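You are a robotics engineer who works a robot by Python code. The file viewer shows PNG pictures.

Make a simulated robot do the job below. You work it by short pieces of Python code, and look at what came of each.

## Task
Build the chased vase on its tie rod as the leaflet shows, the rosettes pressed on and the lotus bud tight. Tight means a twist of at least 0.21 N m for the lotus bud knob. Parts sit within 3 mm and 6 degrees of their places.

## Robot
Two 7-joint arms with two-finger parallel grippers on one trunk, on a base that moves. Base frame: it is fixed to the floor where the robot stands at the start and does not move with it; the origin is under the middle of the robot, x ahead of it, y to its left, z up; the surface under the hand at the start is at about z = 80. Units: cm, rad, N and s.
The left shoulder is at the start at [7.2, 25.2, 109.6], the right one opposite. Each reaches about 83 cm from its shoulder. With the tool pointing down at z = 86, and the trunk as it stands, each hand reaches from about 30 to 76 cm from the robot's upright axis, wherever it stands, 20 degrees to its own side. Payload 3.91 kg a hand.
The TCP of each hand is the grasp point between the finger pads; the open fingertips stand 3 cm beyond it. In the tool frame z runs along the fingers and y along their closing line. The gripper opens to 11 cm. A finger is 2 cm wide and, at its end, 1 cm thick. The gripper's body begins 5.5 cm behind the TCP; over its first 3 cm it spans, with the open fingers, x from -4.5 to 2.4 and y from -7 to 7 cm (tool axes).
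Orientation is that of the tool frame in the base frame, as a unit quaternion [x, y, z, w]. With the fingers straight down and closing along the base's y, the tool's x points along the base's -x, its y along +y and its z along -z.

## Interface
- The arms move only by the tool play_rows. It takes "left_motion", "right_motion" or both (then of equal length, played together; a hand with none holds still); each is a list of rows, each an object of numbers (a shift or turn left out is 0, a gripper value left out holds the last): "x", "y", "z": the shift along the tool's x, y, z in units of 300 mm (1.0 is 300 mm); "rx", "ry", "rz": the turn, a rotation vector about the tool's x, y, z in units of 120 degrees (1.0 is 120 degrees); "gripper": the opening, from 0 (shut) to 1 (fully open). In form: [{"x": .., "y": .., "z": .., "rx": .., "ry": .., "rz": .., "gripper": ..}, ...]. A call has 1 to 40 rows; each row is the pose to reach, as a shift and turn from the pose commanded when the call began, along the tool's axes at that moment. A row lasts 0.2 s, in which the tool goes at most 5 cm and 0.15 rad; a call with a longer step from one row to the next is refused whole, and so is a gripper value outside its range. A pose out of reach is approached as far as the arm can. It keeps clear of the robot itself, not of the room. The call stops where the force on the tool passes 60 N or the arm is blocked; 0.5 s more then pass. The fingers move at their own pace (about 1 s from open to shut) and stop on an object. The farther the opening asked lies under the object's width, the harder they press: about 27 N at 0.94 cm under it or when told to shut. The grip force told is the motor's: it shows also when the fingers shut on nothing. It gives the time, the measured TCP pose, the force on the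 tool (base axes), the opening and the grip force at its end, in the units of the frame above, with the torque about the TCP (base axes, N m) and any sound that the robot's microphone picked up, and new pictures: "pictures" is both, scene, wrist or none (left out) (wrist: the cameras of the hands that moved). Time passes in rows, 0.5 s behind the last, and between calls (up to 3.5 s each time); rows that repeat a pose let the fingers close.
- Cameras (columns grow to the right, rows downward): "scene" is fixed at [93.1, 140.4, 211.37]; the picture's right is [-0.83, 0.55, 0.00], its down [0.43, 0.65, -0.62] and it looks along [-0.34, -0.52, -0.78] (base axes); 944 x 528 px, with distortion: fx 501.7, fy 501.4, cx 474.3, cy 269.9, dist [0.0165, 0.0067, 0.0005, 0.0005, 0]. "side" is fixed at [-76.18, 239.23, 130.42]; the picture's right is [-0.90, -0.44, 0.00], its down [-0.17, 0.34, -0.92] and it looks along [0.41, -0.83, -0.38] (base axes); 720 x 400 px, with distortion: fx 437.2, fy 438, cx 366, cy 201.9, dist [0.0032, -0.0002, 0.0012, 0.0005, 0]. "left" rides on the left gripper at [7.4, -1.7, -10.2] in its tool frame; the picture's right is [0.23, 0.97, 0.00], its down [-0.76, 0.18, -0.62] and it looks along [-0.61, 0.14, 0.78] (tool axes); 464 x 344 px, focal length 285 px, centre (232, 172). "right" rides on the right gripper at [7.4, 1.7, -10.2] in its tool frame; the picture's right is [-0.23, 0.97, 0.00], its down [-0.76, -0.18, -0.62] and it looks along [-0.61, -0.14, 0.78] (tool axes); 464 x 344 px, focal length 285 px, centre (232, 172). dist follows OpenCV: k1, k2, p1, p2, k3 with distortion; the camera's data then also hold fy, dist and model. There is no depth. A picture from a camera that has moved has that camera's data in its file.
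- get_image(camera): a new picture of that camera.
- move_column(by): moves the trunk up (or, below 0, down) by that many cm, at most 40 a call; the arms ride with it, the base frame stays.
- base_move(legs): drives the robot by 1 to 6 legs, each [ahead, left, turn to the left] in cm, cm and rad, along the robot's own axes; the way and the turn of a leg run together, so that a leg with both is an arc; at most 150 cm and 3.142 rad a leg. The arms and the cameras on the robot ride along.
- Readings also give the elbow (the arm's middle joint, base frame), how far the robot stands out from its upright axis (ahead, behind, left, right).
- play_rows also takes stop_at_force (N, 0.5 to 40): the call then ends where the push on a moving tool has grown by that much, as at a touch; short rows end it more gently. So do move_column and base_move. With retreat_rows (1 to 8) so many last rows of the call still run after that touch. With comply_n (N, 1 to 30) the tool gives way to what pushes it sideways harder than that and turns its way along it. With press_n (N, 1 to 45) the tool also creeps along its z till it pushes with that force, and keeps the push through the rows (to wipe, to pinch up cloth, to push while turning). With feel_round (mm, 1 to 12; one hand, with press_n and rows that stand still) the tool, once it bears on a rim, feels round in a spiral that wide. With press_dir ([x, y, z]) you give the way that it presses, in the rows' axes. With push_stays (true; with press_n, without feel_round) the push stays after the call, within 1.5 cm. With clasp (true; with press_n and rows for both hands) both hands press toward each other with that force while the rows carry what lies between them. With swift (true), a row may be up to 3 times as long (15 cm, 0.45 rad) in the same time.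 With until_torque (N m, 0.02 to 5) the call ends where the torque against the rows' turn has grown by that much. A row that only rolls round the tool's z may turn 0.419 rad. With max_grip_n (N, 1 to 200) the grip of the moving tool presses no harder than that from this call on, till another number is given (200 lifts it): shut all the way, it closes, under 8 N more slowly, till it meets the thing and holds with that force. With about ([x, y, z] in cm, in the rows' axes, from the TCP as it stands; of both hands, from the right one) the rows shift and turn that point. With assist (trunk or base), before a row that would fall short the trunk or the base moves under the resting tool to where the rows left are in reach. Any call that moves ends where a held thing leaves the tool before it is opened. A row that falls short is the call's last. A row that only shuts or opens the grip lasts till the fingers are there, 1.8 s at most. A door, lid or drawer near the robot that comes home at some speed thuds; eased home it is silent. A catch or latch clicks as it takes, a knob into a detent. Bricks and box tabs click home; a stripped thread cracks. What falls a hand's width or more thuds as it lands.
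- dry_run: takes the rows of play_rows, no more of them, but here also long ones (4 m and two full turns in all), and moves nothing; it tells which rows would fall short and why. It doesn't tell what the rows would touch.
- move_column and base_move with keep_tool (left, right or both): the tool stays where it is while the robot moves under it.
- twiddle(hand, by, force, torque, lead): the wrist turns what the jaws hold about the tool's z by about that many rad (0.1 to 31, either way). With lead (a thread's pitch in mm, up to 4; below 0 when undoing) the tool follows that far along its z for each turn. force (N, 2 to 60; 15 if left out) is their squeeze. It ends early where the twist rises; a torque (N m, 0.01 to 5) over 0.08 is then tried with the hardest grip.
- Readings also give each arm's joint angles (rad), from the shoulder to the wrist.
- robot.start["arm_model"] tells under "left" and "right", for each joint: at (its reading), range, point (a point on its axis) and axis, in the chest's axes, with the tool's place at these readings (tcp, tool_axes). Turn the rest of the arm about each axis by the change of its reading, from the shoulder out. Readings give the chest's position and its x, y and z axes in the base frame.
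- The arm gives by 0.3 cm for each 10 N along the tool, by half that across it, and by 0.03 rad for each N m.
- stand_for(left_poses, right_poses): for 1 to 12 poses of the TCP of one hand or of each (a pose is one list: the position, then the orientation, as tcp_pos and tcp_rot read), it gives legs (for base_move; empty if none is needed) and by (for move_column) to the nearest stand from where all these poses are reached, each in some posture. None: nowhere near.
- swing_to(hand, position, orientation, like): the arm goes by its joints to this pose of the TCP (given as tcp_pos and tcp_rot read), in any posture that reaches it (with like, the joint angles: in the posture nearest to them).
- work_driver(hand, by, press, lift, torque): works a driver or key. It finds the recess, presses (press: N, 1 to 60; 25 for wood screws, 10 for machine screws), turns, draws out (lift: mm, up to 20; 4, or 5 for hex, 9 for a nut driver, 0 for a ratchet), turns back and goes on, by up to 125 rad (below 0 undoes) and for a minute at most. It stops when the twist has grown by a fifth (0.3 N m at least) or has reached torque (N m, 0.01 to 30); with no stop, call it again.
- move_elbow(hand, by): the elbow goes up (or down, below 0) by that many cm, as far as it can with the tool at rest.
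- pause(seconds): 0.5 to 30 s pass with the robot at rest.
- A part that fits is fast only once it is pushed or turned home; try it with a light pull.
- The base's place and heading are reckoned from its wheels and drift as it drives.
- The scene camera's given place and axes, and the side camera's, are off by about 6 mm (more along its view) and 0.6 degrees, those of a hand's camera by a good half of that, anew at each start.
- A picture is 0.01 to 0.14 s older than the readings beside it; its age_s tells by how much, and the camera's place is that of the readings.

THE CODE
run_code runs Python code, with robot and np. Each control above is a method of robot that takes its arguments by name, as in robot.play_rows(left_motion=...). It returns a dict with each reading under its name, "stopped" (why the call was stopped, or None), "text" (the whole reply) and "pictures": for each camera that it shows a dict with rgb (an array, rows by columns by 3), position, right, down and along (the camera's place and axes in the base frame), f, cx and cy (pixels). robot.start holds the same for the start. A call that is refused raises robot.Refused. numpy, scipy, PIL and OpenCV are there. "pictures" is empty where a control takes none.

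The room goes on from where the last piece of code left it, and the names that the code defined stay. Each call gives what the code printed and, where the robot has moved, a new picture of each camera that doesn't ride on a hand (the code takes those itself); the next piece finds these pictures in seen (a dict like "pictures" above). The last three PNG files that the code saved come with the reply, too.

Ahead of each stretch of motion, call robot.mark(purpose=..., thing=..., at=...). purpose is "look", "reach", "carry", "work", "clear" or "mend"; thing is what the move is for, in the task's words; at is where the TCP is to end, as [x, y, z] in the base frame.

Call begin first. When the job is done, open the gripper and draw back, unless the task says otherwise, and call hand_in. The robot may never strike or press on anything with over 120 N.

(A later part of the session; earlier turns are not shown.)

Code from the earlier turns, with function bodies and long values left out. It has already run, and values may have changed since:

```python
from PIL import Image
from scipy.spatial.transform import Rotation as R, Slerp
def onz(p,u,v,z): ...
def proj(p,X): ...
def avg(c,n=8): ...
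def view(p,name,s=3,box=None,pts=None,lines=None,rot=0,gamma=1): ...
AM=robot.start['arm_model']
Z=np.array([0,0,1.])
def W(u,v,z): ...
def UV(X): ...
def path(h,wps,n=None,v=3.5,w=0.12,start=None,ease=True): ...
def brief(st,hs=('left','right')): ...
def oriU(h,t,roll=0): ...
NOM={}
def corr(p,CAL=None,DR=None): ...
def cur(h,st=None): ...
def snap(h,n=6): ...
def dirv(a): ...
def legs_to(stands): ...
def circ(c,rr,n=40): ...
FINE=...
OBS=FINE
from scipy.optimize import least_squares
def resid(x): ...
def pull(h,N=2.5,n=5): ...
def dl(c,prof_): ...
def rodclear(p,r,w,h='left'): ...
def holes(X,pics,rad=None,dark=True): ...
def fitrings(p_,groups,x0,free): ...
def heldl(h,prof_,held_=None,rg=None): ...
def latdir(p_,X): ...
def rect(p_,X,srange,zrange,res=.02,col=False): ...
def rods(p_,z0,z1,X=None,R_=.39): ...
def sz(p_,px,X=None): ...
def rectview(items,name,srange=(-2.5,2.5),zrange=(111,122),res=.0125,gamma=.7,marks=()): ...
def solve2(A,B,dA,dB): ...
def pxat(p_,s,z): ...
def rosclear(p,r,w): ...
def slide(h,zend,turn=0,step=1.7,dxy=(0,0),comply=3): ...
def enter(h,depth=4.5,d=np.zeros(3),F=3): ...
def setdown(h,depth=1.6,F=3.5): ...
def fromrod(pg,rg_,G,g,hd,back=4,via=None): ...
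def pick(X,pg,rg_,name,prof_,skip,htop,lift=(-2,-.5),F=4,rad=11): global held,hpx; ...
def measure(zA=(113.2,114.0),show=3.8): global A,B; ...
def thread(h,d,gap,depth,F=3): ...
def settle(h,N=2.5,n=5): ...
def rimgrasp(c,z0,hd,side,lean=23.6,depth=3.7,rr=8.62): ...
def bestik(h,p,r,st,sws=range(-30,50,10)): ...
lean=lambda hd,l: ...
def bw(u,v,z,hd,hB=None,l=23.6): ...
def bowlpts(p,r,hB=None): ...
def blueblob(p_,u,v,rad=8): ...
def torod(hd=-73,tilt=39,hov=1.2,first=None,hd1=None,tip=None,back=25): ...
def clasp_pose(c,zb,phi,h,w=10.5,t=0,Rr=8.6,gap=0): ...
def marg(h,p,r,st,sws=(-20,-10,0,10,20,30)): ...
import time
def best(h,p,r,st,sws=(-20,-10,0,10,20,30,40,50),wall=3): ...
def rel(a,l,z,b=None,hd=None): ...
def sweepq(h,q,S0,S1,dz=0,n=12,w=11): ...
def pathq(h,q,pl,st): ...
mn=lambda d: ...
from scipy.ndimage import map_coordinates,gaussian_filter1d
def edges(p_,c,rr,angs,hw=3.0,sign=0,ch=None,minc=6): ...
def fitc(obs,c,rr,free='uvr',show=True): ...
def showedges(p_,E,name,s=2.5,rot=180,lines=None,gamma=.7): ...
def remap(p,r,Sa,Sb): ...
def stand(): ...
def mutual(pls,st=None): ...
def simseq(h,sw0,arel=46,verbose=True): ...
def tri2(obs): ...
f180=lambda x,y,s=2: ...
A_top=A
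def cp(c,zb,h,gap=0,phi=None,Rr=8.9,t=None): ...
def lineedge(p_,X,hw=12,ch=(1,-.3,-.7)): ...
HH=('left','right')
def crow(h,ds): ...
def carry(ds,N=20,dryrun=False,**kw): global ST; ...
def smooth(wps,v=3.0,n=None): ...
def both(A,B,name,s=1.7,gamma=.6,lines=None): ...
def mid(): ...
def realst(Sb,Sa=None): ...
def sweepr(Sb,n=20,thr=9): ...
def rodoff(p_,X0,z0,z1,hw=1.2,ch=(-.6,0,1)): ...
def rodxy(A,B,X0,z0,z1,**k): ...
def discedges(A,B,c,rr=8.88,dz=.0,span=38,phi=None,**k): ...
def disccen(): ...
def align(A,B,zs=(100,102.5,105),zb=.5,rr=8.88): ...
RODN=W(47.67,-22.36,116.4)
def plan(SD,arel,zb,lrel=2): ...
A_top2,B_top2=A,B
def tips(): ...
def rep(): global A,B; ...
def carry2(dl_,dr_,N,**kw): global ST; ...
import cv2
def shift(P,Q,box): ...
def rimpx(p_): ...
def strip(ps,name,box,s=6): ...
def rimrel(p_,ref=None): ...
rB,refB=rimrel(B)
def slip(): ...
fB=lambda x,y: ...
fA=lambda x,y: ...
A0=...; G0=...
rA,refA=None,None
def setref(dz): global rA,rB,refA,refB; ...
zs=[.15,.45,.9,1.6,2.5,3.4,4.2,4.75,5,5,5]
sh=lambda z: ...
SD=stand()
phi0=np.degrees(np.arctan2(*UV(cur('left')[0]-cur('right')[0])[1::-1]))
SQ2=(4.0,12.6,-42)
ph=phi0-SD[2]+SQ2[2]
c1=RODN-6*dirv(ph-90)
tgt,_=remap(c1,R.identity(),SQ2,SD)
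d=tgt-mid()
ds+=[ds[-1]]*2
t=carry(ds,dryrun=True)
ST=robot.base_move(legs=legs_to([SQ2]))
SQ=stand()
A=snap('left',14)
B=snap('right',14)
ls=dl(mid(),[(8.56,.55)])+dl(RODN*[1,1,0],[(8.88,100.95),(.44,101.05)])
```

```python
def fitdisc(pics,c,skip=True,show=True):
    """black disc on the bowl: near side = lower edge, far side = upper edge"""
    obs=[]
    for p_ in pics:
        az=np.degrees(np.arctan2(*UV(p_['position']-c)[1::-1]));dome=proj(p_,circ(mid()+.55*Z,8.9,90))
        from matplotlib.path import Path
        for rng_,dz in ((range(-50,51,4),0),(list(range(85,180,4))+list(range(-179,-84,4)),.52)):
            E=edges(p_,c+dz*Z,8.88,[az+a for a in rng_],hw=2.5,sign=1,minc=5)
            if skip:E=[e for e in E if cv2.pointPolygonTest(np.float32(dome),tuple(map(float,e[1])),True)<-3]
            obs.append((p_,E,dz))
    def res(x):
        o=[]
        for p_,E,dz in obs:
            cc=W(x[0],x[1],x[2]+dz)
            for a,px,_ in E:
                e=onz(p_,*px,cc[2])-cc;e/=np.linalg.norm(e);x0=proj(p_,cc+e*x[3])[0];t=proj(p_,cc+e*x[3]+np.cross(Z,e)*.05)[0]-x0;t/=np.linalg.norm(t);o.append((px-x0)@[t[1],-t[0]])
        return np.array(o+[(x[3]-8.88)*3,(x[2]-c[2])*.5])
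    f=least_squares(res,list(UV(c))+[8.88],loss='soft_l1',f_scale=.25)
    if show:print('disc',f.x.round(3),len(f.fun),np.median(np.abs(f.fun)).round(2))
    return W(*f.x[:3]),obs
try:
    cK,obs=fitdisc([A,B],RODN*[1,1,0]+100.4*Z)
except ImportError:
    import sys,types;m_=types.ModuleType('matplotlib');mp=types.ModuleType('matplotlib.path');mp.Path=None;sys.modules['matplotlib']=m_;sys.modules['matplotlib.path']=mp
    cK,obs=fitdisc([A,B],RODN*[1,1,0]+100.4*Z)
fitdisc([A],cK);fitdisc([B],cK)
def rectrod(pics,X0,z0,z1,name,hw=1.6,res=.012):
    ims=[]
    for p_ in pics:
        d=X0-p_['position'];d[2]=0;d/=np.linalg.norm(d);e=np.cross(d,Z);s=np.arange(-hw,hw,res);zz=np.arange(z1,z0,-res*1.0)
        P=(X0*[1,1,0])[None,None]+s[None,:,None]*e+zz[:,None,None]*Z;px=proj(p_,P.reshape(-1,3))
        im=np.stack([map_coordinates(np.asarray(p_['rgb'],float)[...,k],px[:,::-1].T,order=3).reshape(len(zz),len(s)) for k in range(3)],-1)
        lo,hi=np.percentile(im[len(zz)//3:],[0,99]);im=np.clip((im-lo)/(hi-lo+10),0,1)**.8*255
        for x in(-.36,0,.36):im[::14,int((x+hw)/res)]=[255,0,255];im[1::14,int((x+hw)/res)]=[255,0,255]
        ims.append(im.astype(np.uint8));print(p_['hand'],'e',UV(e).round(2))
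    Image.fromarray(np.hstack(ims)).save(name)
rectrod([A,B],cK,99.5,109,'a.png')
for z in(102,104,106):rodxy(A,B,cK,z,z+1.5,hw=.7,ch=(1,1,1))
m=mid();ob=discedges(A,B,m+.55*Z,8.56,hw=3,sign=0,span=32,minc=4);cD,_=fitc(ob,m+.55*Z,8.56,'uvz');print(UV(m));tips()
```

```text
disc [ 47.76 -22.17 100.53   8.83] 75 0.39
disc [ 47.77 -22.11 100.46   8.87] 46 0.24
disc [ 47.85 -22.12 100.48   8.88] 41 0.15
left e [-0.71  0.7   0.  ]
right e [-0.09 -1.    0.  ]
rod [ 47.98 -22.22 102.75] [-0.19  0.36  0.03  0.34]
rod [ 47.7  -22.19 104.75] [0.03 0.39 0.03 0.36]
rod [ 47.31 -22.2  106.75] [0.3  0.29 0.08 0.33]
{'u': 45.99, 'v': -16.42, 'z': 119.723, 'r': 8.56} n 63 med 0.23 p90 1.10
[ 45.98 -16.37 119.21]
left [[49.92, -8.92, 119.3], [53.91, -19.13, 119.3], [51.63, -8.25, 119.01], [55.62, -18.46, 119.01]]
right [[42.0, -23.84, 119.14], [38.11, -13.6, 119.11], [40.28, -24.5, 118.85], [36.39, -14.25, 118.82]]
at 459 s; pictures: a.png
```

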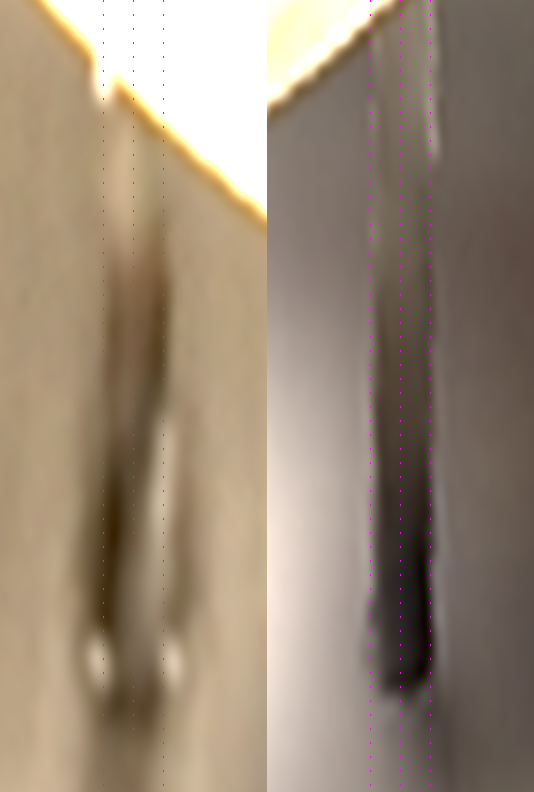

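```python
RODN=W(47.70,-22.20,116.65);DOFF=cK*[1,1,0]-RODN*[1,1,0]
d=RODN*[1,1,0]+116.7*Z-mid();ds=smooth([d*[.75,.75,.55],d],v=1.1);ds+=[ds[-1]]*3
t=carry(ds+[d-5*Z,d-16*Z],dryrun=True);print(t)
def hole_est():
    T=[cur(h)[0]+cur(h)[1].apply([-.93,0,2.98]) for h in HH];ax=(T[0]-T[1])*[1,1,0];L=np.linalg.norm(ax);ax/=L;tg_=np.cross(Z,ax)
    tilt=(T[0][2]-T[1][2]+.01)/L
    roll=np.mean([cur(h)[1].apply([0,1,0])[2]*np.sign(cur(h)[1].apply([0,1,0])@tg_) for h in HH])-ROLL0
    H=mid()-3.6*(tilt*ax+roll*tg_);print('tilt %.2f roll %.2f deg hole'%(np.degrees(tilt),np.degrees(roll)),UV(H)[:2].round(3),'rim z %.2f'%(mid()[2]+.53));return H
ax0=(G0['left'][0]-G0['right'][0])*[1,1,0];tg0=np.cross(Z,ax0/np.linalg.norm(ax0));ROLL0=np.mean([G0[h][1].apply([0,1,0])[2]*np.sign(G0[h][1].apply([0,1,0])@tg0) for h in HH])
def align2(z0=99.5,z1=107):
    global A,B,cK
    A=snap('left',14);B=snap('right',14);slip()
    cK,_=fitdisc([A,B],cK);fitdisc([A],cK);fitdisc([B],cK);print('rod by disc',UV(cK-DOFF)[:2].round(3))
    m=mid();ob=discedges(A,B,m+.55*Z,8.56,hw=3,sign=0,span=32,minc=4);fitc(ob,m+.55*Z,8.56,'uvz');print('mid',UV(m));H=hole_est()
    rectrod([A,B],H,z0,z1,'b.png');both(A,B,'a.png',lines=dl(cK,[(8.88,0)]));return H
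if t.startswith('every'):
    k=[x[2]/d[2] for x in ds]
    carry2([x-.08*Z*s for x,s in zip(ds,k)],[x+.08*Z*s for x,s in zip(ds,k)],20);rep();H=align2()
```

```text
every row is in reach
t 462.1 stopped: None
left pos [ 50.61 -28.53 119.55] uv [ 54.76 -19.4  119.55] F [21.7, 0.9, -2.6] M [0.12, -0.46, 0.12] w 11.03 g 2.0 elbow uv [ 45.49   8.52 129.44] q [1.763, 0.054, -1.073, 0.614, 1.347, -1.894, -1.484]
right pos [ 35.53 -31.71 119.51] uv [ 40.45 -25.13 119.51] F [-21.5, -1.9, -1.3] M [-0.11, 0.46, 0.37] w 11.02 g 0.7 elbow uv [ 10.73 -30.6  123.97] q [1.585, 0.147, -0.948, 1.269, 1.253, -1.946, -0.086]
  > left joints allow a turn about the tool's z of: [1.396, -4.538]
  > right joints allow a turn about the tool's z of: [2.967, -2.967]
half 6.368 z [116.72 116.73] Fh [19.8 19.9] Fz [-1.9 -1.3] lean [8.89 8.83] mid [ 47.58 -22.27 116.73]
slip px L 0.55 R -0.25 [[0.35, 1.15, 0.55], [-0.55, -0.25, -0.05]]
disc [ 47.72 -22.2  100.53   8.85] 60 0.18
disc [ 47.67 -22.21 100.43   8.87] 28 0.08
disc [ 47.77 -22.2  100.48   8.87] 33 0.11
rod by disc [ 47.66 -22.23]
{'u': 47.686, 'v': -22.298, 'z': 117.251, 'r': 8.56} n 64 med 0.24 p90 1.37
mid [ 47.58 -22.27 116.73]
tilt -0.03 roll -0.04 deg hole [ 47.59 -22.27] rim z 117.26
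left e [-0.45  0.89  0.  ]
right e [ 0.25 -0.97  0.  ]
at 462 s; pictures: scene, side, b.png, a.png
```

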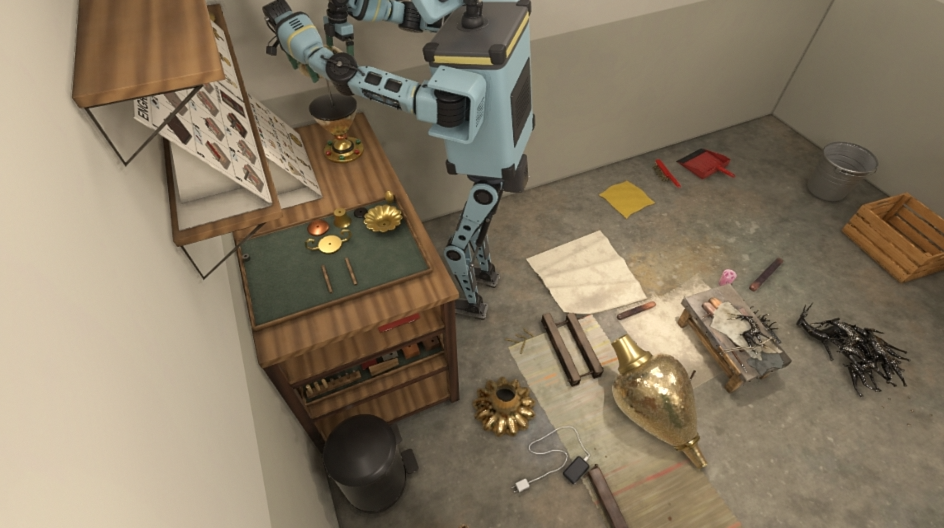

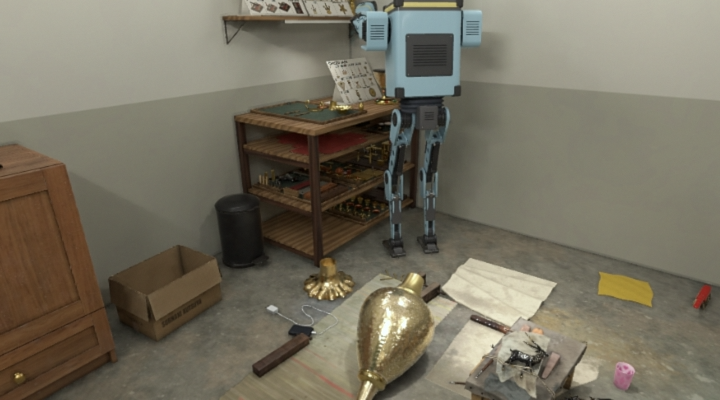

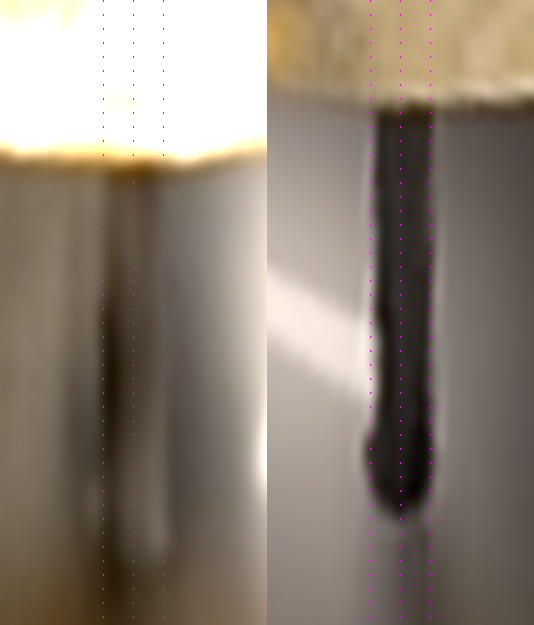

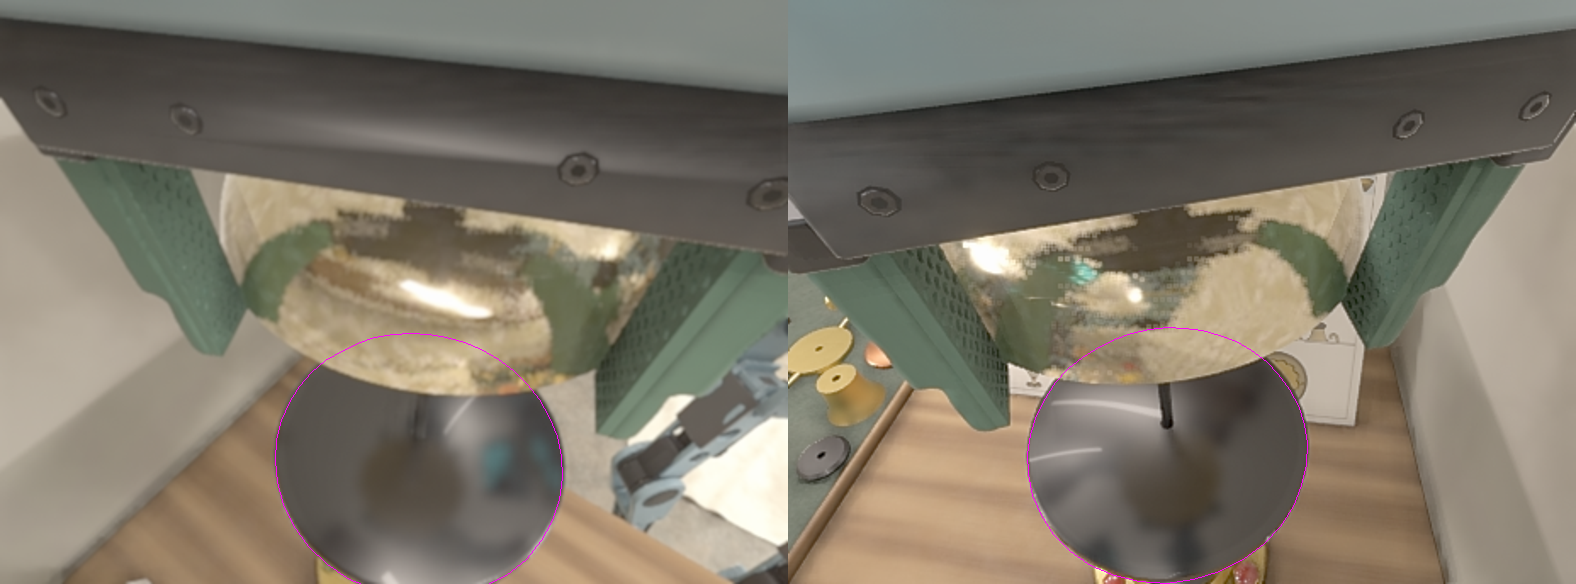

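```python
dxy=W(.07,-.015,0)
carry([dxy*min(1,z/.4)-z*Z for z in [.15,.35,.55,.75,.9,1.0,1.0,1.0,1.0]]);rep()
Fz=sum(ST[h+'_mean force'][2] for h in HH)
if Fz<-2.3:
    carry([-z*Z for z in [.25,.7,1.3,1.9,2.4,2.75,2.95,3.0,3.0,3.0,3.0]]);rep();H=align2(99.5,105)
```

```text
t 464.2 stopped: None
left pos [ 50.8  -28.56 118.51] uv [ 54.95 -19.4  118.51] F [20.0, 0.4, -2.1] M [0.15, -0.45, 0.15] w 11.03 g 1.3 elbow uv [ 45.6    8.65 128.68] q [1.742, 0.063, -1.073, 0.637, 1.342, -1.883, -1.477]
right pos [ 35.61 -31.67 118.58] uv [ 40.52 -25.08 118.58] F [-20.3, -0.8, -0.8] M [-0.15, 0.43, 0.37] w 11.02 g 1.2 elbow uv [ 11.02 -30.6  123.23] q [1.567, 0.15, -0.955, 1.278, 1.244, -1.932, -0.087]
  > left joints allow a turn about the tool's z of: [1.396, -4.538]
  > right joints allow a turn about the tool's z of: [3.142, -2.967]
net [-0.23 -0.45 -2.9 ] ['left_mean force: [20.53, 1.13, -2.06]', 'right_mean force: [-20.39, -1.16, -1.14]']
half 6.382 z [115.74 115.78] Fh [20.4 20.2] Fz [-2.1 -1.1] lean [8.91 8.88] mid [ 47.73 -22.26 115.76]
t 466.5 stopped: None
left pos [ 50.77 -28.59 115.35] uv [ 54.93 -19.44 115.35] F [20.5, 0.7, -1.3] M [0.14, -0.44, 0.12] w 11.03 g 1.8 elbow uv [ 45.94   9.09 126.67] q [1.681, 0.086, -1.073, 0.695, 1.326, -1.848, -1.457]
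right pos [ 35.58 -31.62 115.55] uv [ 40.49 -25.03 115.55] F [-19.3, -0.8, -1.2] M [-0.15, 0.45, 0.33] w 11.02 g 1.1 elbow uv [ 10.32 -30.79 121.22] q [1.511, 0.166, -0.974, 1.309, 1.216, -1.895, -0.087]
  > left joints allow a turn about the tool's z of: [1.396, -4.538]
  > right joints allow a turn about the tool's z of: [3.142, -2.967]
net [ 1.2   0.11 -2.5 ] ['left_mean force: [20.21, 0.69, -1.8]', 'right_mean force: [-20.0, -0.67, -1.57]']
half 6.350 z [112.67 112.78] Fh [20.  19.7] Fz [-1.8 -1.6] lean [8.91 8.79] mid [ 47.71 -22.26 112.72]
slip px L 0.60 R -0.20 [[0.55, 1.2, 0.3], [-0.4, -0.15, -0.15]]
disc [ 47.77 -22.14 100.5    8.83] 65 0.23
disc [ 47.7  -22.16 100.34   8.87] 32 0.22
disc [ 47.83 -22.14 100.48   8.88] 32 0.12
rod by disc [ 47.71 -22.18]
{'u': 47.826, 'v': -22.266, 'z': 113.271, 'r': 8.56} n 65 med 0.22 p90 0.65
mid [ 47.71 -22.26 112.72]
tilt -0.43 roll 0.01 deg hole [ 47.73 -22.25] rim z 113.25
left e [-0.45  0.89  0.  ]
right e [ 0.25 -0.97  0.  ]
at 467 s; pictures: scene, side, b.png, a.png
```

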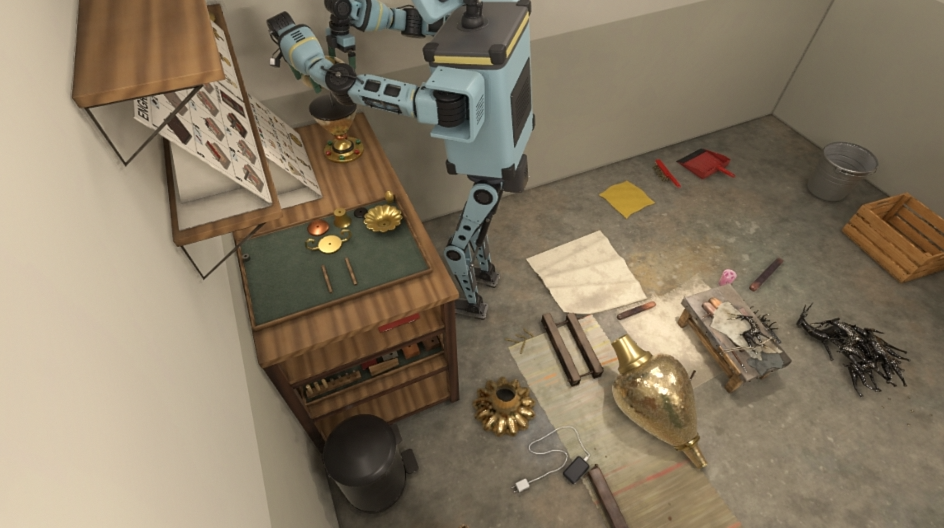

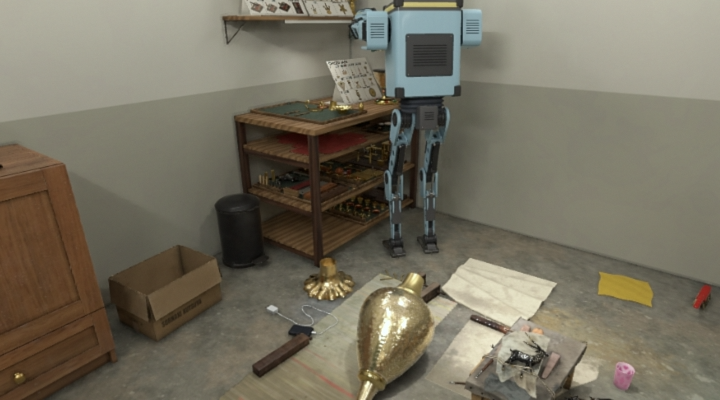

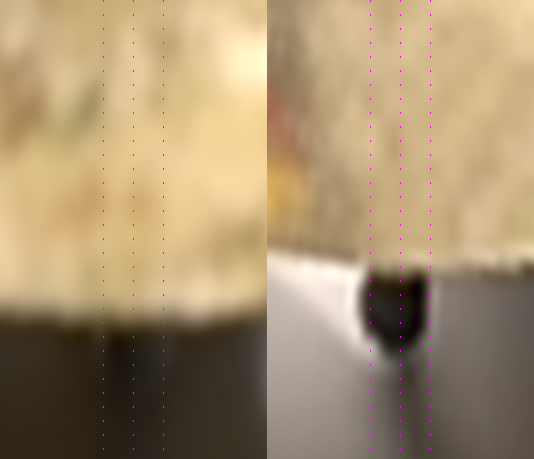

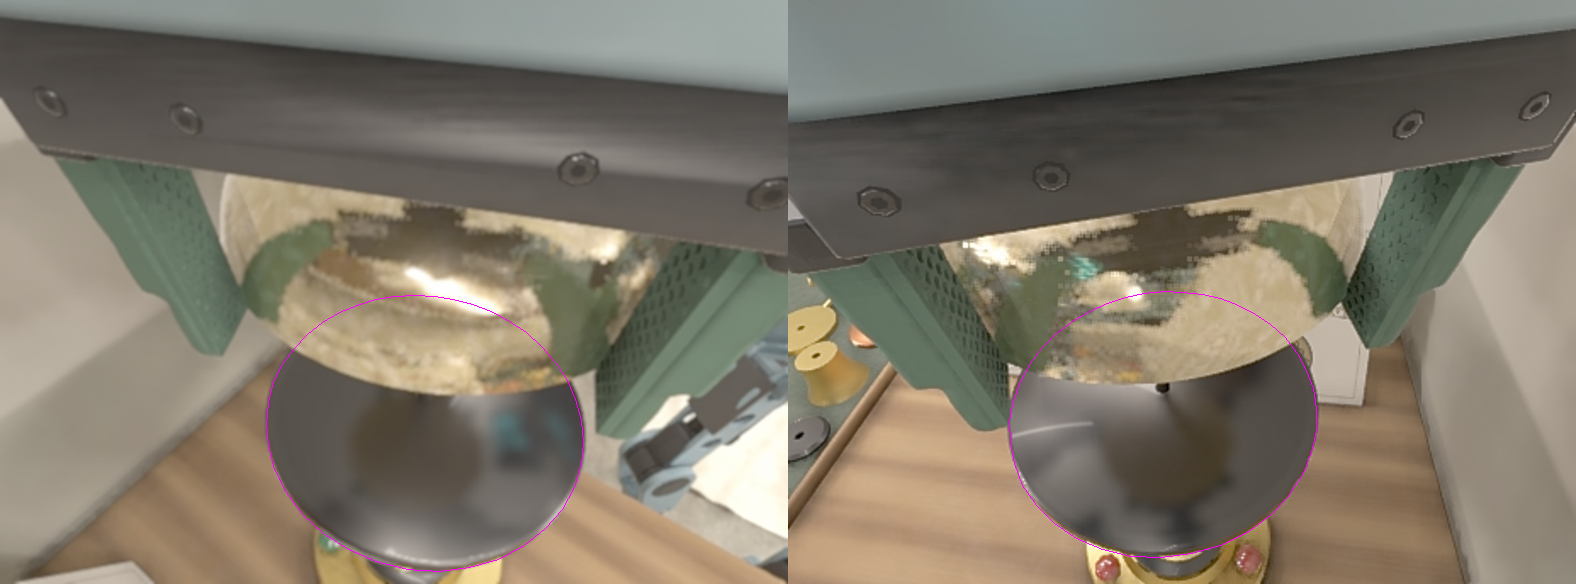

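```python
okk=True
for st_ in (.65,.35,.5):
    carry([-st_*x*Z for x in (.3,.65,.9,1,1,1)]);rep()
    Fn=UV(np.array(ST['left_mean force'])+ST['right_mean force']);print('NET',Fn)
    if Fn[2]>-1.5:okk=False;break
print(okk);A=snap('left',10);B=snap('right',10);slip();both(A,B,'a.png')
S=avg('scene',12);S['hand']='scene';S=corr(S);view(S,'b.png',8,box=(270,10,400,130),gamma=.6)
```

```text
t 467.9 stopped: None
left pos [ 50.75 -28.67 114.82] uv [ 54.92 -19.52 114.82] F [20.7, 1.4, -2.1] M [0.14, -0.45, 0.04] w 11.03 g 1.8 elbow uv [ 46.12   9.45 126.36] q [1.669, 0.089, -1.075, 0.705, 1.321, -1.841, -1.457]
right pos [ 35.54 -31.66 114.92] uv [ 40.45 -25.08 114.92] F [-20.2, -2.1, -1.2] M [-0.13, 0.44, 0.31] w 11.02 g 1.8 elbow uv [ 10.24 -30.63 120.82] q [1.497, 0.169, -0.977, 1.316, 1.21, -1.887, -0.086]
  > left joints allow a turn about the tool's z of: [1.571, -4.538]
  > right joints allow a turn about the tool's z of: [3.142, -2.967]
net [ 0.61 -0.6  -3.3 ] ['left_mean force: [19.78, 1.82, -2.32]', 'right_mean force: [-20.24, -1.28, -1.05]']
half 6.399 z [112.03 112.16] Fh [19.8 20.1] Fz [-2.3 -1. ] lean [8.81 8.87] mid [ 47.73 -22.3  112.1 ]
NET [-0.55  0.45 -3.37]
t 469.3 stopped: None
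left pos [ 50.77 -28.64 114.63] uv [ 54.94 -19.48 114.63] F [20.0, 2.1, -1.8] M [0.11, -0.45, 0.09] w 11.03 g 1.8 elbow uv [ 46.21   9.45 125.92] q [1.662, 0.091, -1.075, 0.707, 1.319, -1.836, -1.457]
right pos [ 35.63 -31.62 114.55] uv [ 40.54 -25.02 114.55] F [-20.5, -1.6, -1.8] M [-0.16, 0.45, 0.29] w 11.02 g 1.0 elbow uv [ 10.08 -30.89 120.61] q [1.492, 0.169, -0.979, 1.318, 1.206, -1.881, -0.086]
  > left joints allow a turn about the tool's z of: [1.571, -4.538]
  > right joints allow a turn about the tool's z of: [3.142, -2.967]
net [-0.58  0.41 -3.6 ] ['left_mean force: [20.42, 2.0, -1.88]', 'right_mean force: [-19.88, -1.71, -1.56]']
half 6.331 z [111.77 111.74] Fh [20.4 19.8] Fz [-1.9 -1.6] lean [8.83 8.79] mid [ 47.68 -22.26 111.76]
NET [ 0.48  0.38 -3.44]
t 470.8 stopped: None
left pos [ 50.84 -28.56 114.08] uv [ 54.99 -19.39 114.08] F [20.4, 1.9, -2.4] M [0.16, -0.42, 0.08] w 11.03 g 1.2 elbow uv [ 46.32   9.52 125.52] q [1.653, 0.094, -1.075, 0.716, 1.316, -1.831, -1.456]
right pos [ 35.8  -31.67 114.02] uv [ 40.71 -25.04 114.02] F [-20.3, -1.3, -1.8] M [-0.12, 0.48, 0.31] w 11.02 g 1.4 elbow uv [ 10.24 -30.93 120.21] q [1.484, 0.173, -0.983, 1.319, 1.203, -1.874, -0.089]
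  > left joints allow a turn about the tool's z of: [1.571, -4.538]
  > right joints allow a turn about the tool's z of: [3.142, -2.967]
net [-0.    0.61 -4.2 ] ['left_mean force: [20.37, 0.63, -1.72]', 'right_mean force: [-20.01, -0.19, -1.56]']
half 6.333 z [111.24 111.28] Fh [20.1 19.6] Fz [-1.7 -1.6] lean [8.82 8.85] mid [ 47.81 -22.26 111.26]
NET [ 0.28  0.5  -3.28]
True
slip px L 0.65 R -0.25 [[0.6, 1.25, 0.5], [-0.4, -0.2, -0.25]]
at 471 s; pictures: scene, side, a.png, b.png
```

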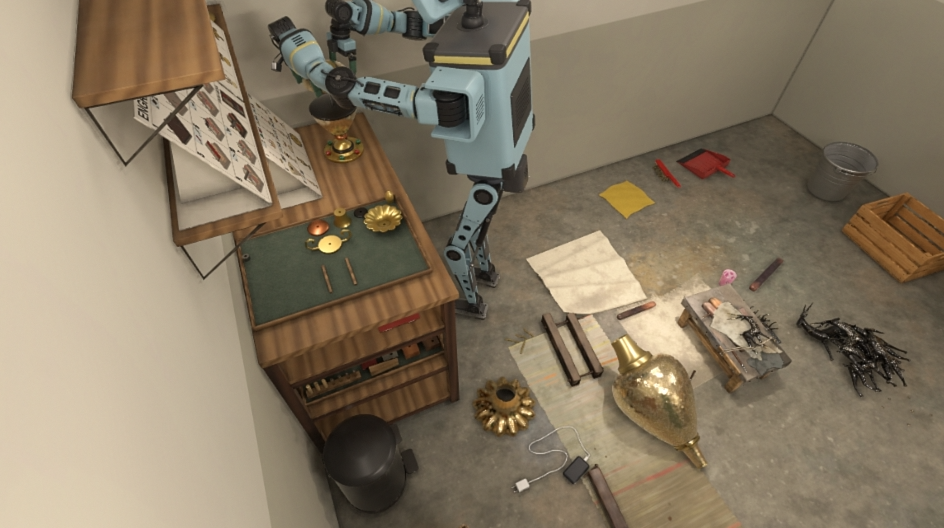

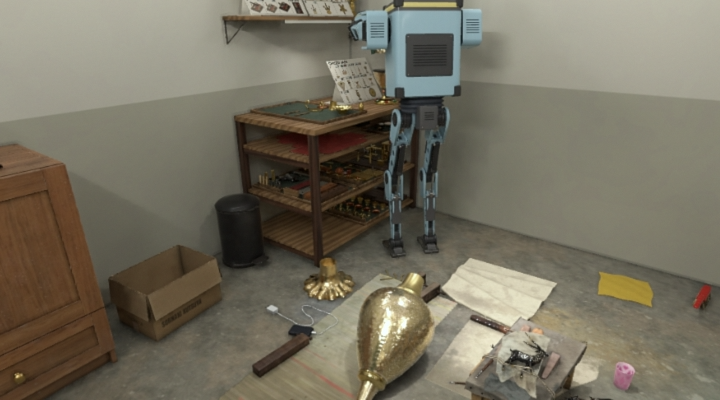

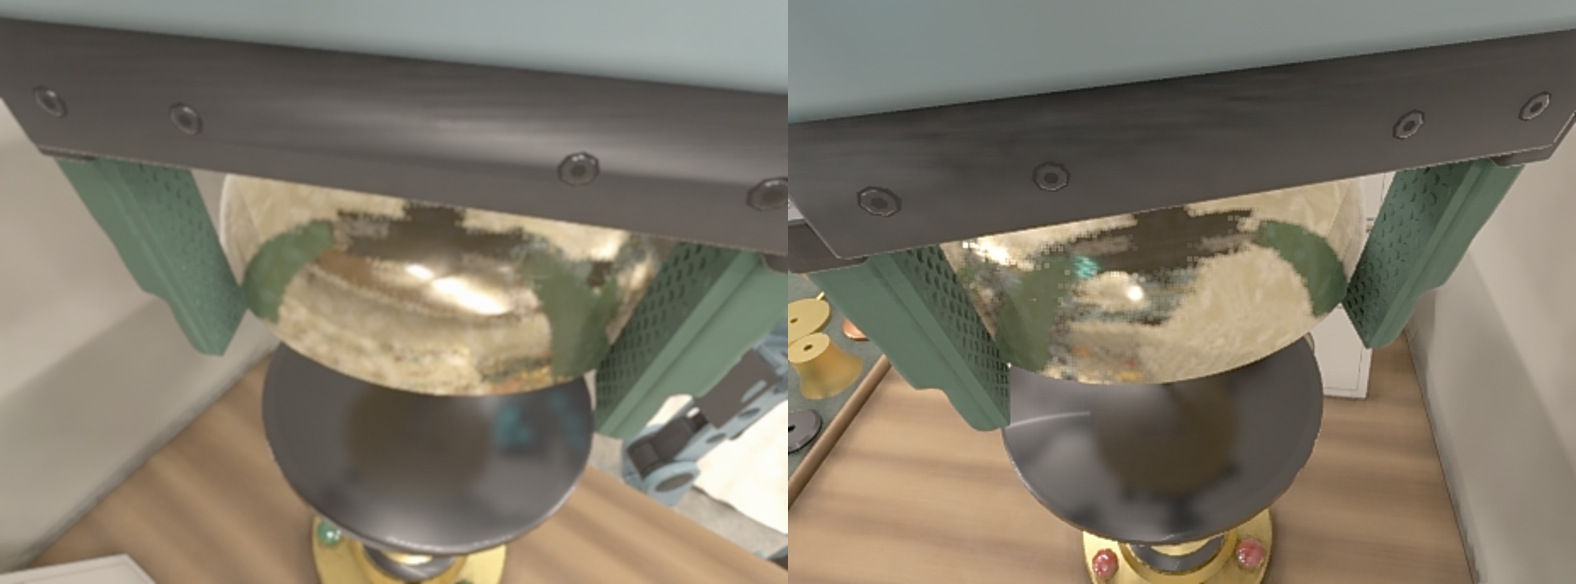

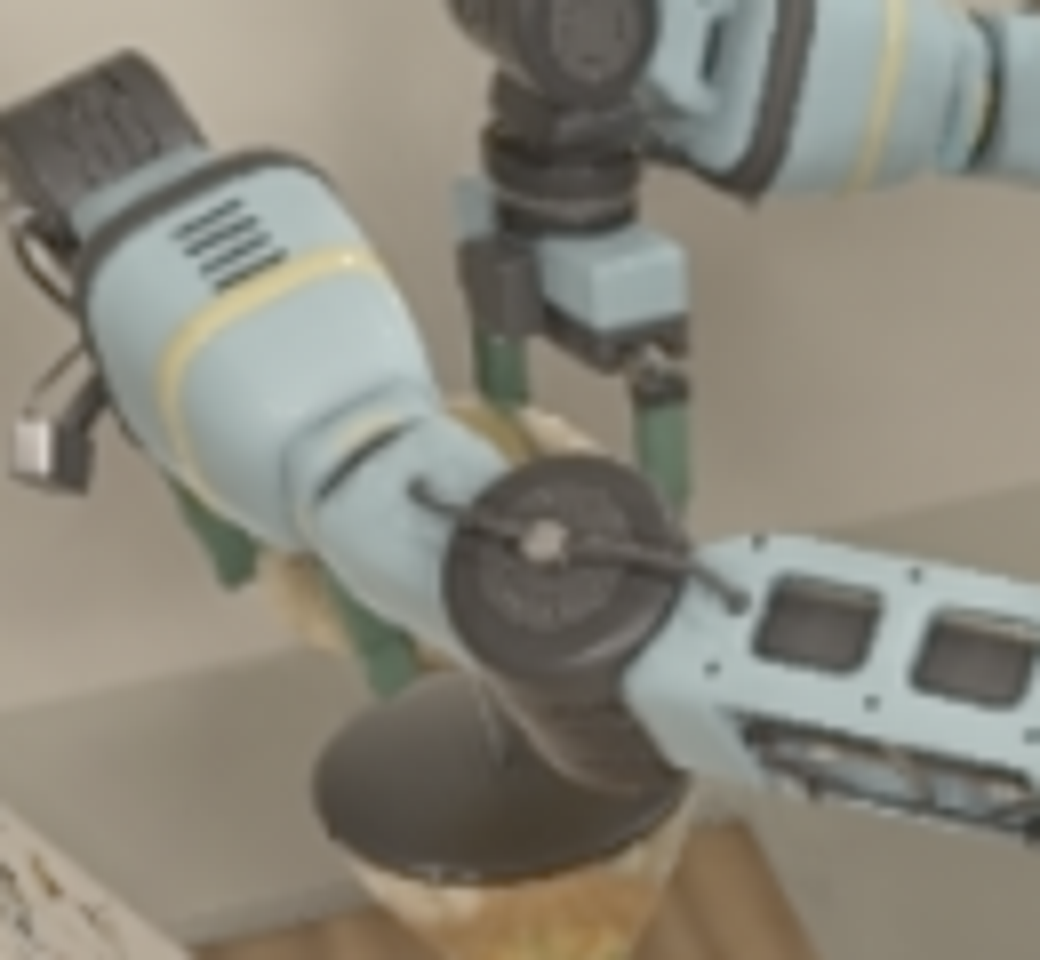

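```python
D=mid()[2]-101.0;zs=[.25,.6,1.1]+list(np.arange(1.9,D-1.2,1.0))+[D-x for x in(1.0,.65,.4,.2,.05,-.1,-.25,-.4)]
ds=[W(-.03,.04,0)*min(1,z/5)-z*Z for z in zs]
carry(ds,stop_at_force=3);rep();tips();A=snap('left',10);B=snap('right',10)
both(A,B,'a.png',lines=dl(cK*[1,1,0],[(8.56,101.05)]))
```

```text
t 475.9 stopped: stopped in row 16 (right hand): the force on the tool changed by as much as was asked; the commanded pose now lies on the row's line, as far along as the tool got
left pos [ 50.96 -28.45 104.22] uv [ 55.09 -19.26 104.22] F [3.7, -0.1, 1.0] M [0.01, -0.1, -0.01] w 11.02 g 1.4 elbow uv [ 46.23  10.23 120.32] q [1.489, 0.113, -1.1, 0.756, 1.244, -1.695, -1.47]
right pos [ 35.49 -31.57 104.2 ] uv [ 40.39 -25.   104.2 ] F [-1.3, -0.1, 1.5] M [0.01, 0.04, 0.07] w 10.93 g 0.7 elbow uv [  8.45 -30.15 115.11] q [1.323, 0.201, -1.051, 1.339, 1.103, -1.733, -0.122]
  > left joints allow a turn about the tool's z of: [1.396, -4.538]
  > right joints allow a turn about the tool's z of: [3.316, -2.967]
  > stopped in row 16 (right hand): the force on the tool changed by as much as was asked; the commanded pose now lies on the row's line, as far along as the tool got
net [2.4  0.22 2.5 ] []
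half 6.518 z [101.35 101.35] Fh [3.6 1.3] Fz [1.  1.5] lean [8.33 8.4 ] mid [ 47.81 -22.17 101.35]
left [[51.89, -14.71, 101.35], [55.89, -24.92, 101.35], [53.61, -14.04, 101.08], [57.61, -24.25, 101.08]]
right [[43.7, -29.64, 101.37], [39.78, -19.41, 101.34], [41.98, -30.3, 101.09], [38.06, -20.07, 101.07]]
at 476 s; pictures: scene, side, a.png
```

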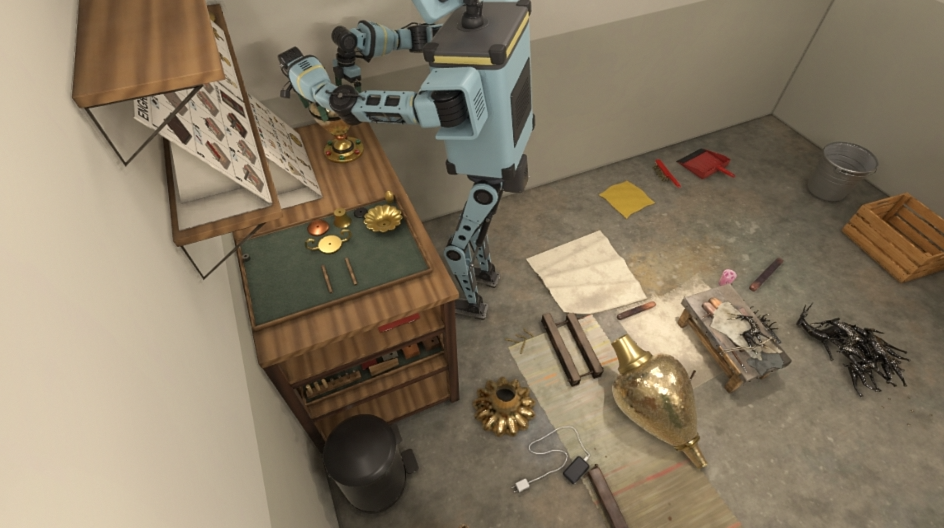

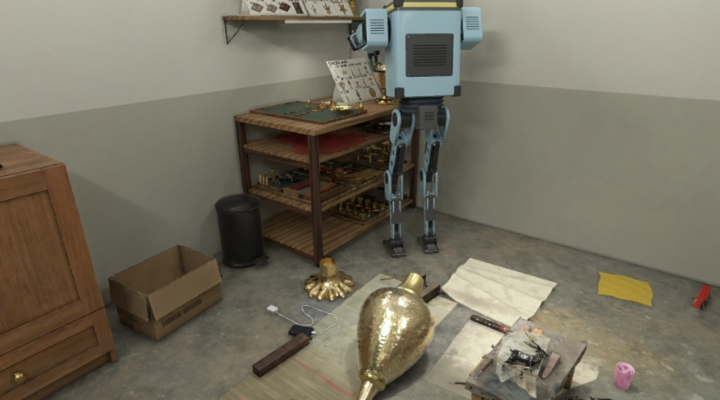

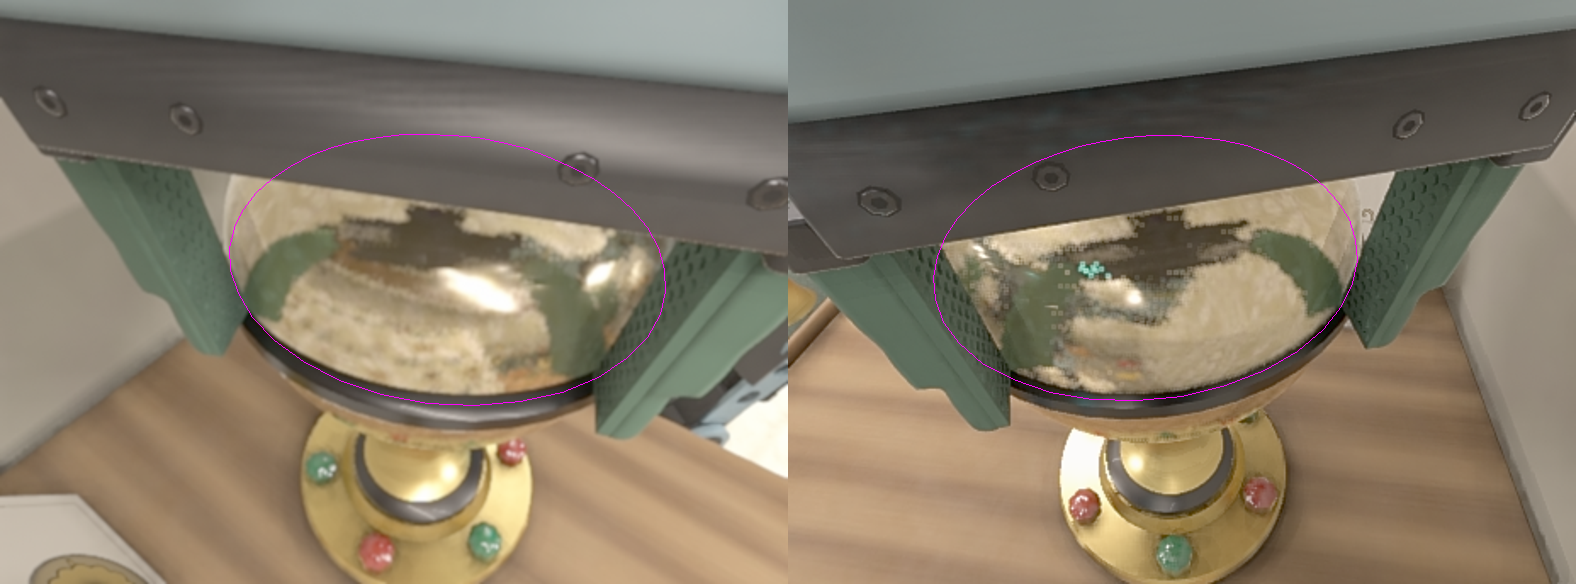

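```python
RODN=W(47.76,-22.2,116.65);ROD=RODN*[1,1,0];RODTOP=116.65
OBS.pop('dome',None);FINE.pop('dome',None);OBS['stack']=(47.76,-22.2,8.9,103);OBS['stack2']=(47.76,-22.2,6.5,105.8)
print(FINE is OBS,OBS)
phiQ=np.degrees(np.arctan2(*UV(cur('left')[0]-cur('right')[0])[1::-1]))
cR,MR=NOM['right'];print(cR,MR.round(2))
def visible(p,r,X):
    x=r.inv().apply(X-p)-cR;c=MR@x;px=np.array([232+285*c[0]/c[2],172+285*c[1]/c[2]]);ang=np.degrees(np.arctan2(-x[0],x[2]));yy=cR[1]+x[1]*min(1,13.2/x[2])
    return px,ang,yy
out=[];t0=time.time();rng=np.random.default_rng(1)
p0,r0=cur('right');o=dirv(phiQ+180)
for it in range(400):
    az,dist,zc=rng.uniform(165,200),rng.uniform(27,31),rng.uniform(107,111);tl,ro=rng.uniform(55,95),rng.uniform(-60,20);hd=az-180+rng.uniform(-25,20)
    r=oriU(hd,tl,ro);p=ROD+dirv(az)*dist+zc*Z-r.apply(cR)
    v=[visible(p,r,ROD+z*Z) for z in (107,112,121)]
    if not all(30<x[0][0]<430 and x[0][1]>12 and x[1]<44 and abs(x[2])<4.2 for x in v):continue
    if np.linalg.norm((p+r.apply([0,0,3])-ROD)[:2])<13:continue
    pl=path('right',[(p0+o*1.5+.3*Z,r0,1),(p,r,1)],n=10);q,c,m,e=pathq('right',ST['right_joint angles'],pl,ST)
    if e>.1:continue
    rg=np.array(AM['right']['range']);mf=np.minimum(q-rg[:,0],rg[:,1]-q).min()
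    out.append((min(c['wall'][0],6)+10*min(m,.3),np.round([az,dist,zc,hd,tl,ro],1).tolist(),round(m,2),round(mf,2),c['wall'],c['table'][0],q.round(2).tolist(),UV(p).round(1).tolist()))
out.sort(key=lambda x:-x[0])
for x in out[:10]:print(x)
print(len(out),time.time()-t0)
```

```text
True {'dish': (45.55, 26, 6.8, 84.5), 'wash': (51.6, 17.05, 2.6, 81.7), 'bud': (40.1, 15.3, 1.6, 86.2), 'neck': (58.9, 18.35, 2.9, 85.5), 'handle': (65.7, 28.05, 3.9, 81.4), 'h1': (60, 27.85, 1.7, 85.6), 'h2': (71.4, 28.25, 1.7, 85.6), 'cudome': (67.65, 18.35, 3.4, 82), 'spacer': (92.9, 23.0, 0.97, 82.3), 'stack': (47.76, -22.2, 8.9, 103), 'slat1': (62.5, 42, 5.5, 81.9), 'slat2': (69.5, 42, 5.5, 81.9), 'stack2': (47.76, -22.2, 6.5, 105.8)}
[  7.38   1.72 -10.2 ] [[-0.23  0.97  0.  ]
 [-0.76 -0.18 -0.62]
 [-0.61 -0.14  0.78]]
(6.404331572403828, [184.1, 31.0, 110.7, 13.6, 74.9, 17.4], 0.28, np.float64(0.28), (3.6, 'elbow'), 22.0, [0.58, 0.68, -0.4, 2.23, 1.11, -0.88, 0.21], [29.0, -25.4, 114.4])
(6.4, [191.1, 29.7, 108.8, 24.0, 80.9, 15.5], 0.41, np.float64(0.47), (3.4, 'fore'), 22.0, [0.58, 0.61, -0.35, 2.04, 1.51, -0.86, -0.28], [30.2, -26.7, 113.7])
(6.2, [189.8, 29.9, 110.2, 21.0, 65.8, -9.9], 0.34, np.float64(0.34), (3.2, 'elbow'), 21.9, [0.76, 0.71, -0.57, 2.18, 1.22, -0.97, -0.29], [30.0, -23.3, 113.0])
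(6.2, [194.0, 30.7, 110.8, 17.8, 70.7, 0.3], 0.39, np.float64(0.4), (3.2, 'elbow'), 21.9, [0.71, 0.72, -0.46, 2.11, 1.3, -0.92, -0.21], [30.0, -27.6, 114.4])
(6.1, [193.9, 30.8, 110.3, 21.8, 73.1, 6.3], 0.4, np.float64(0.45), (3.1, 'fore'), 21.9, [0.67, 0.69, -0.41, 2.07, 1.42, -0.92, -0.26], [29.8, -27.6, 114.2])
(6.07643276283183, [179.4, 27.8, 107.4, 0.6, 77.8, 2.2], 0.23, np.float64(0.23), (3.8, 'elbow'), 22.0, [0.56, 0.6, -0.57, 2.29, 0.54, -0.83, 0.35], [31.5, -23.8, 112.4])
(5.921049711857757, [190.4, 28.9, 110.1, 2.0, 69.4, -16.6], 0.28, np.float64(0.28), (3.1, 'elbow'), 21.9, [0.78, 0.73, -0.65, 2.23, 0.75, -0.92, 0.06], [31.5, -26.5, 113.6])
(5.8830534629183315, [172.6, 29.0, 107.4, 12.5, 75.5, 3.3], 0.19, np.float64(0.19), (4.0, 'elbow'), 22.0, [0.57, 0.57, -0.61, 2.32, 0.74, -0.87, 0.2], [30.9, -18.0, 111.9])
(5.876169173836712, [165.6, 27.4, 109.1, 3.6, 78.7, 6.7], 0.16, np.float64(0.16), (4.3, 'elbow'), 22.0, [0.59, 0.45, -0.66, 2.36, 0.41, -0.97, 0.47], [32.8, -17.3, 114.1])
(5.7, [196.0, 29.6, 110.7, 7.6, 69.2, -26.7], 0.33, np.float64(0.33), (2.7, 'elbow'), 21.9, [0.81, 0.78, -0.66, 2.19, 0.95, -0.84, -0.27], [31.1, -27.0, 113.9])
41 3.9624364376068115
at 476 s; pictures: none, as the robot has not moved
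```

```python
def colblob(p_,px,kind,rad=13):
    im=np.asarray(p_['rgb'],float);x0,y0=int(px[0]),int(px[1]);yy,xx=np.mgrid[y0-rad:y0+rad+1,x0-rad:x0+rad+1];s=im[yy.clip(0,343),xx.clip(0,463)]
    m=((s[...,1]>s[...,0]*1.02) if kind=='g' else (s[...,0]>1.35*s[...,1])&(s[...,2]>.75*s[...,1]))&(np.hypot(xx-x0,yy-y0)<rad)
    from scipy.ndimage import binary_fill_holes,binary_closing
    m=binary_fill_holes(binary_closing(m,iterations=2));return xx[m].mean(),yy[m].mean()
for p_,f_,L in((A,fA,[(322,467,'g'),(376,552,'r'),(485,541,'g')]),(B,fB,[(1085,505,'r'),(1174,552,'g'),(1260,493,'r')])):
    for x,y,k in L:
        q=colblob(p_,f_(x,y),k);o=[]
        for z in(82,82.6):
            P=UV(onz(p_,*q,z)-ROD);o.append((round(float(np.degrees(np.arctan2(P[1],P[0]))%360),1),round(float(np.hypot(P[0],P[1])),2)))
        print(p_['hand'],k,o)
view(A_top,'a.png',10,box=(464-245,344-165,464-140,344-105),rot=180,gamma=.8)
view(A0 if False else A_top2,'b.png',10,box=(464-200,344-225,464-120,344-170),rot=180,gamma=.8)
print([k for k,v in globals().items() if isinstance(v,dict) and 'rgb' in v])
```

```text
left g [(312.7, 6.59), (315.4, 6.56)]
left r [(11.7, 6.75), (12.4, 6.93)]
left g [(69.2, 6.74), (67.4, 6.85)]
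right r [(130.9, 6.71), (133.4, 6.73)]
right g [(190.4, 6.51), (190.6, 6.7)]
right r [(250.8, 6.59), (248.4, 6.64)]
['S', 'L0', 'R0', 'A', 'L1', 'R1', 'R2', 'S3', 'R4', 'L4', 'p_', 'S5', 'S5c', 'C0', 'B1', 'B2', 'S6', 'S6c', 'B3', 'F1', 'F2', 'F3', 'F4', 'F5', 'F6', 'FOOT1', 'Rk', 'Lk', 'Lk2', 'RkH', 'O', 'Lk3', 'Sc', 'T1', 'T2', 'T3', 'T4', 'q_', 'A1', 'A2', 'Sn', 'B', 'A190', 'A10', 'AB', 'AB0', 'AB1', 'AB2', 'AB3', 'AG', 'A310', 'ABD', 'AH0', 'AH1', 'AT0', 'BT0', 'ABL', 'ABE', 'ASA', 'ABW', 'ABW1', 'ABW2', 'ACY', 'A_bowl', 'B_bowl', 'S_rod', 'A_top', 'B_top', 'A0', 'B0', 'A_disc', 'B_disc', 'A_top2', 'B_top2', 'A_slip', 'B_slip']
at 476 s; pictures: a.png, b.png
```

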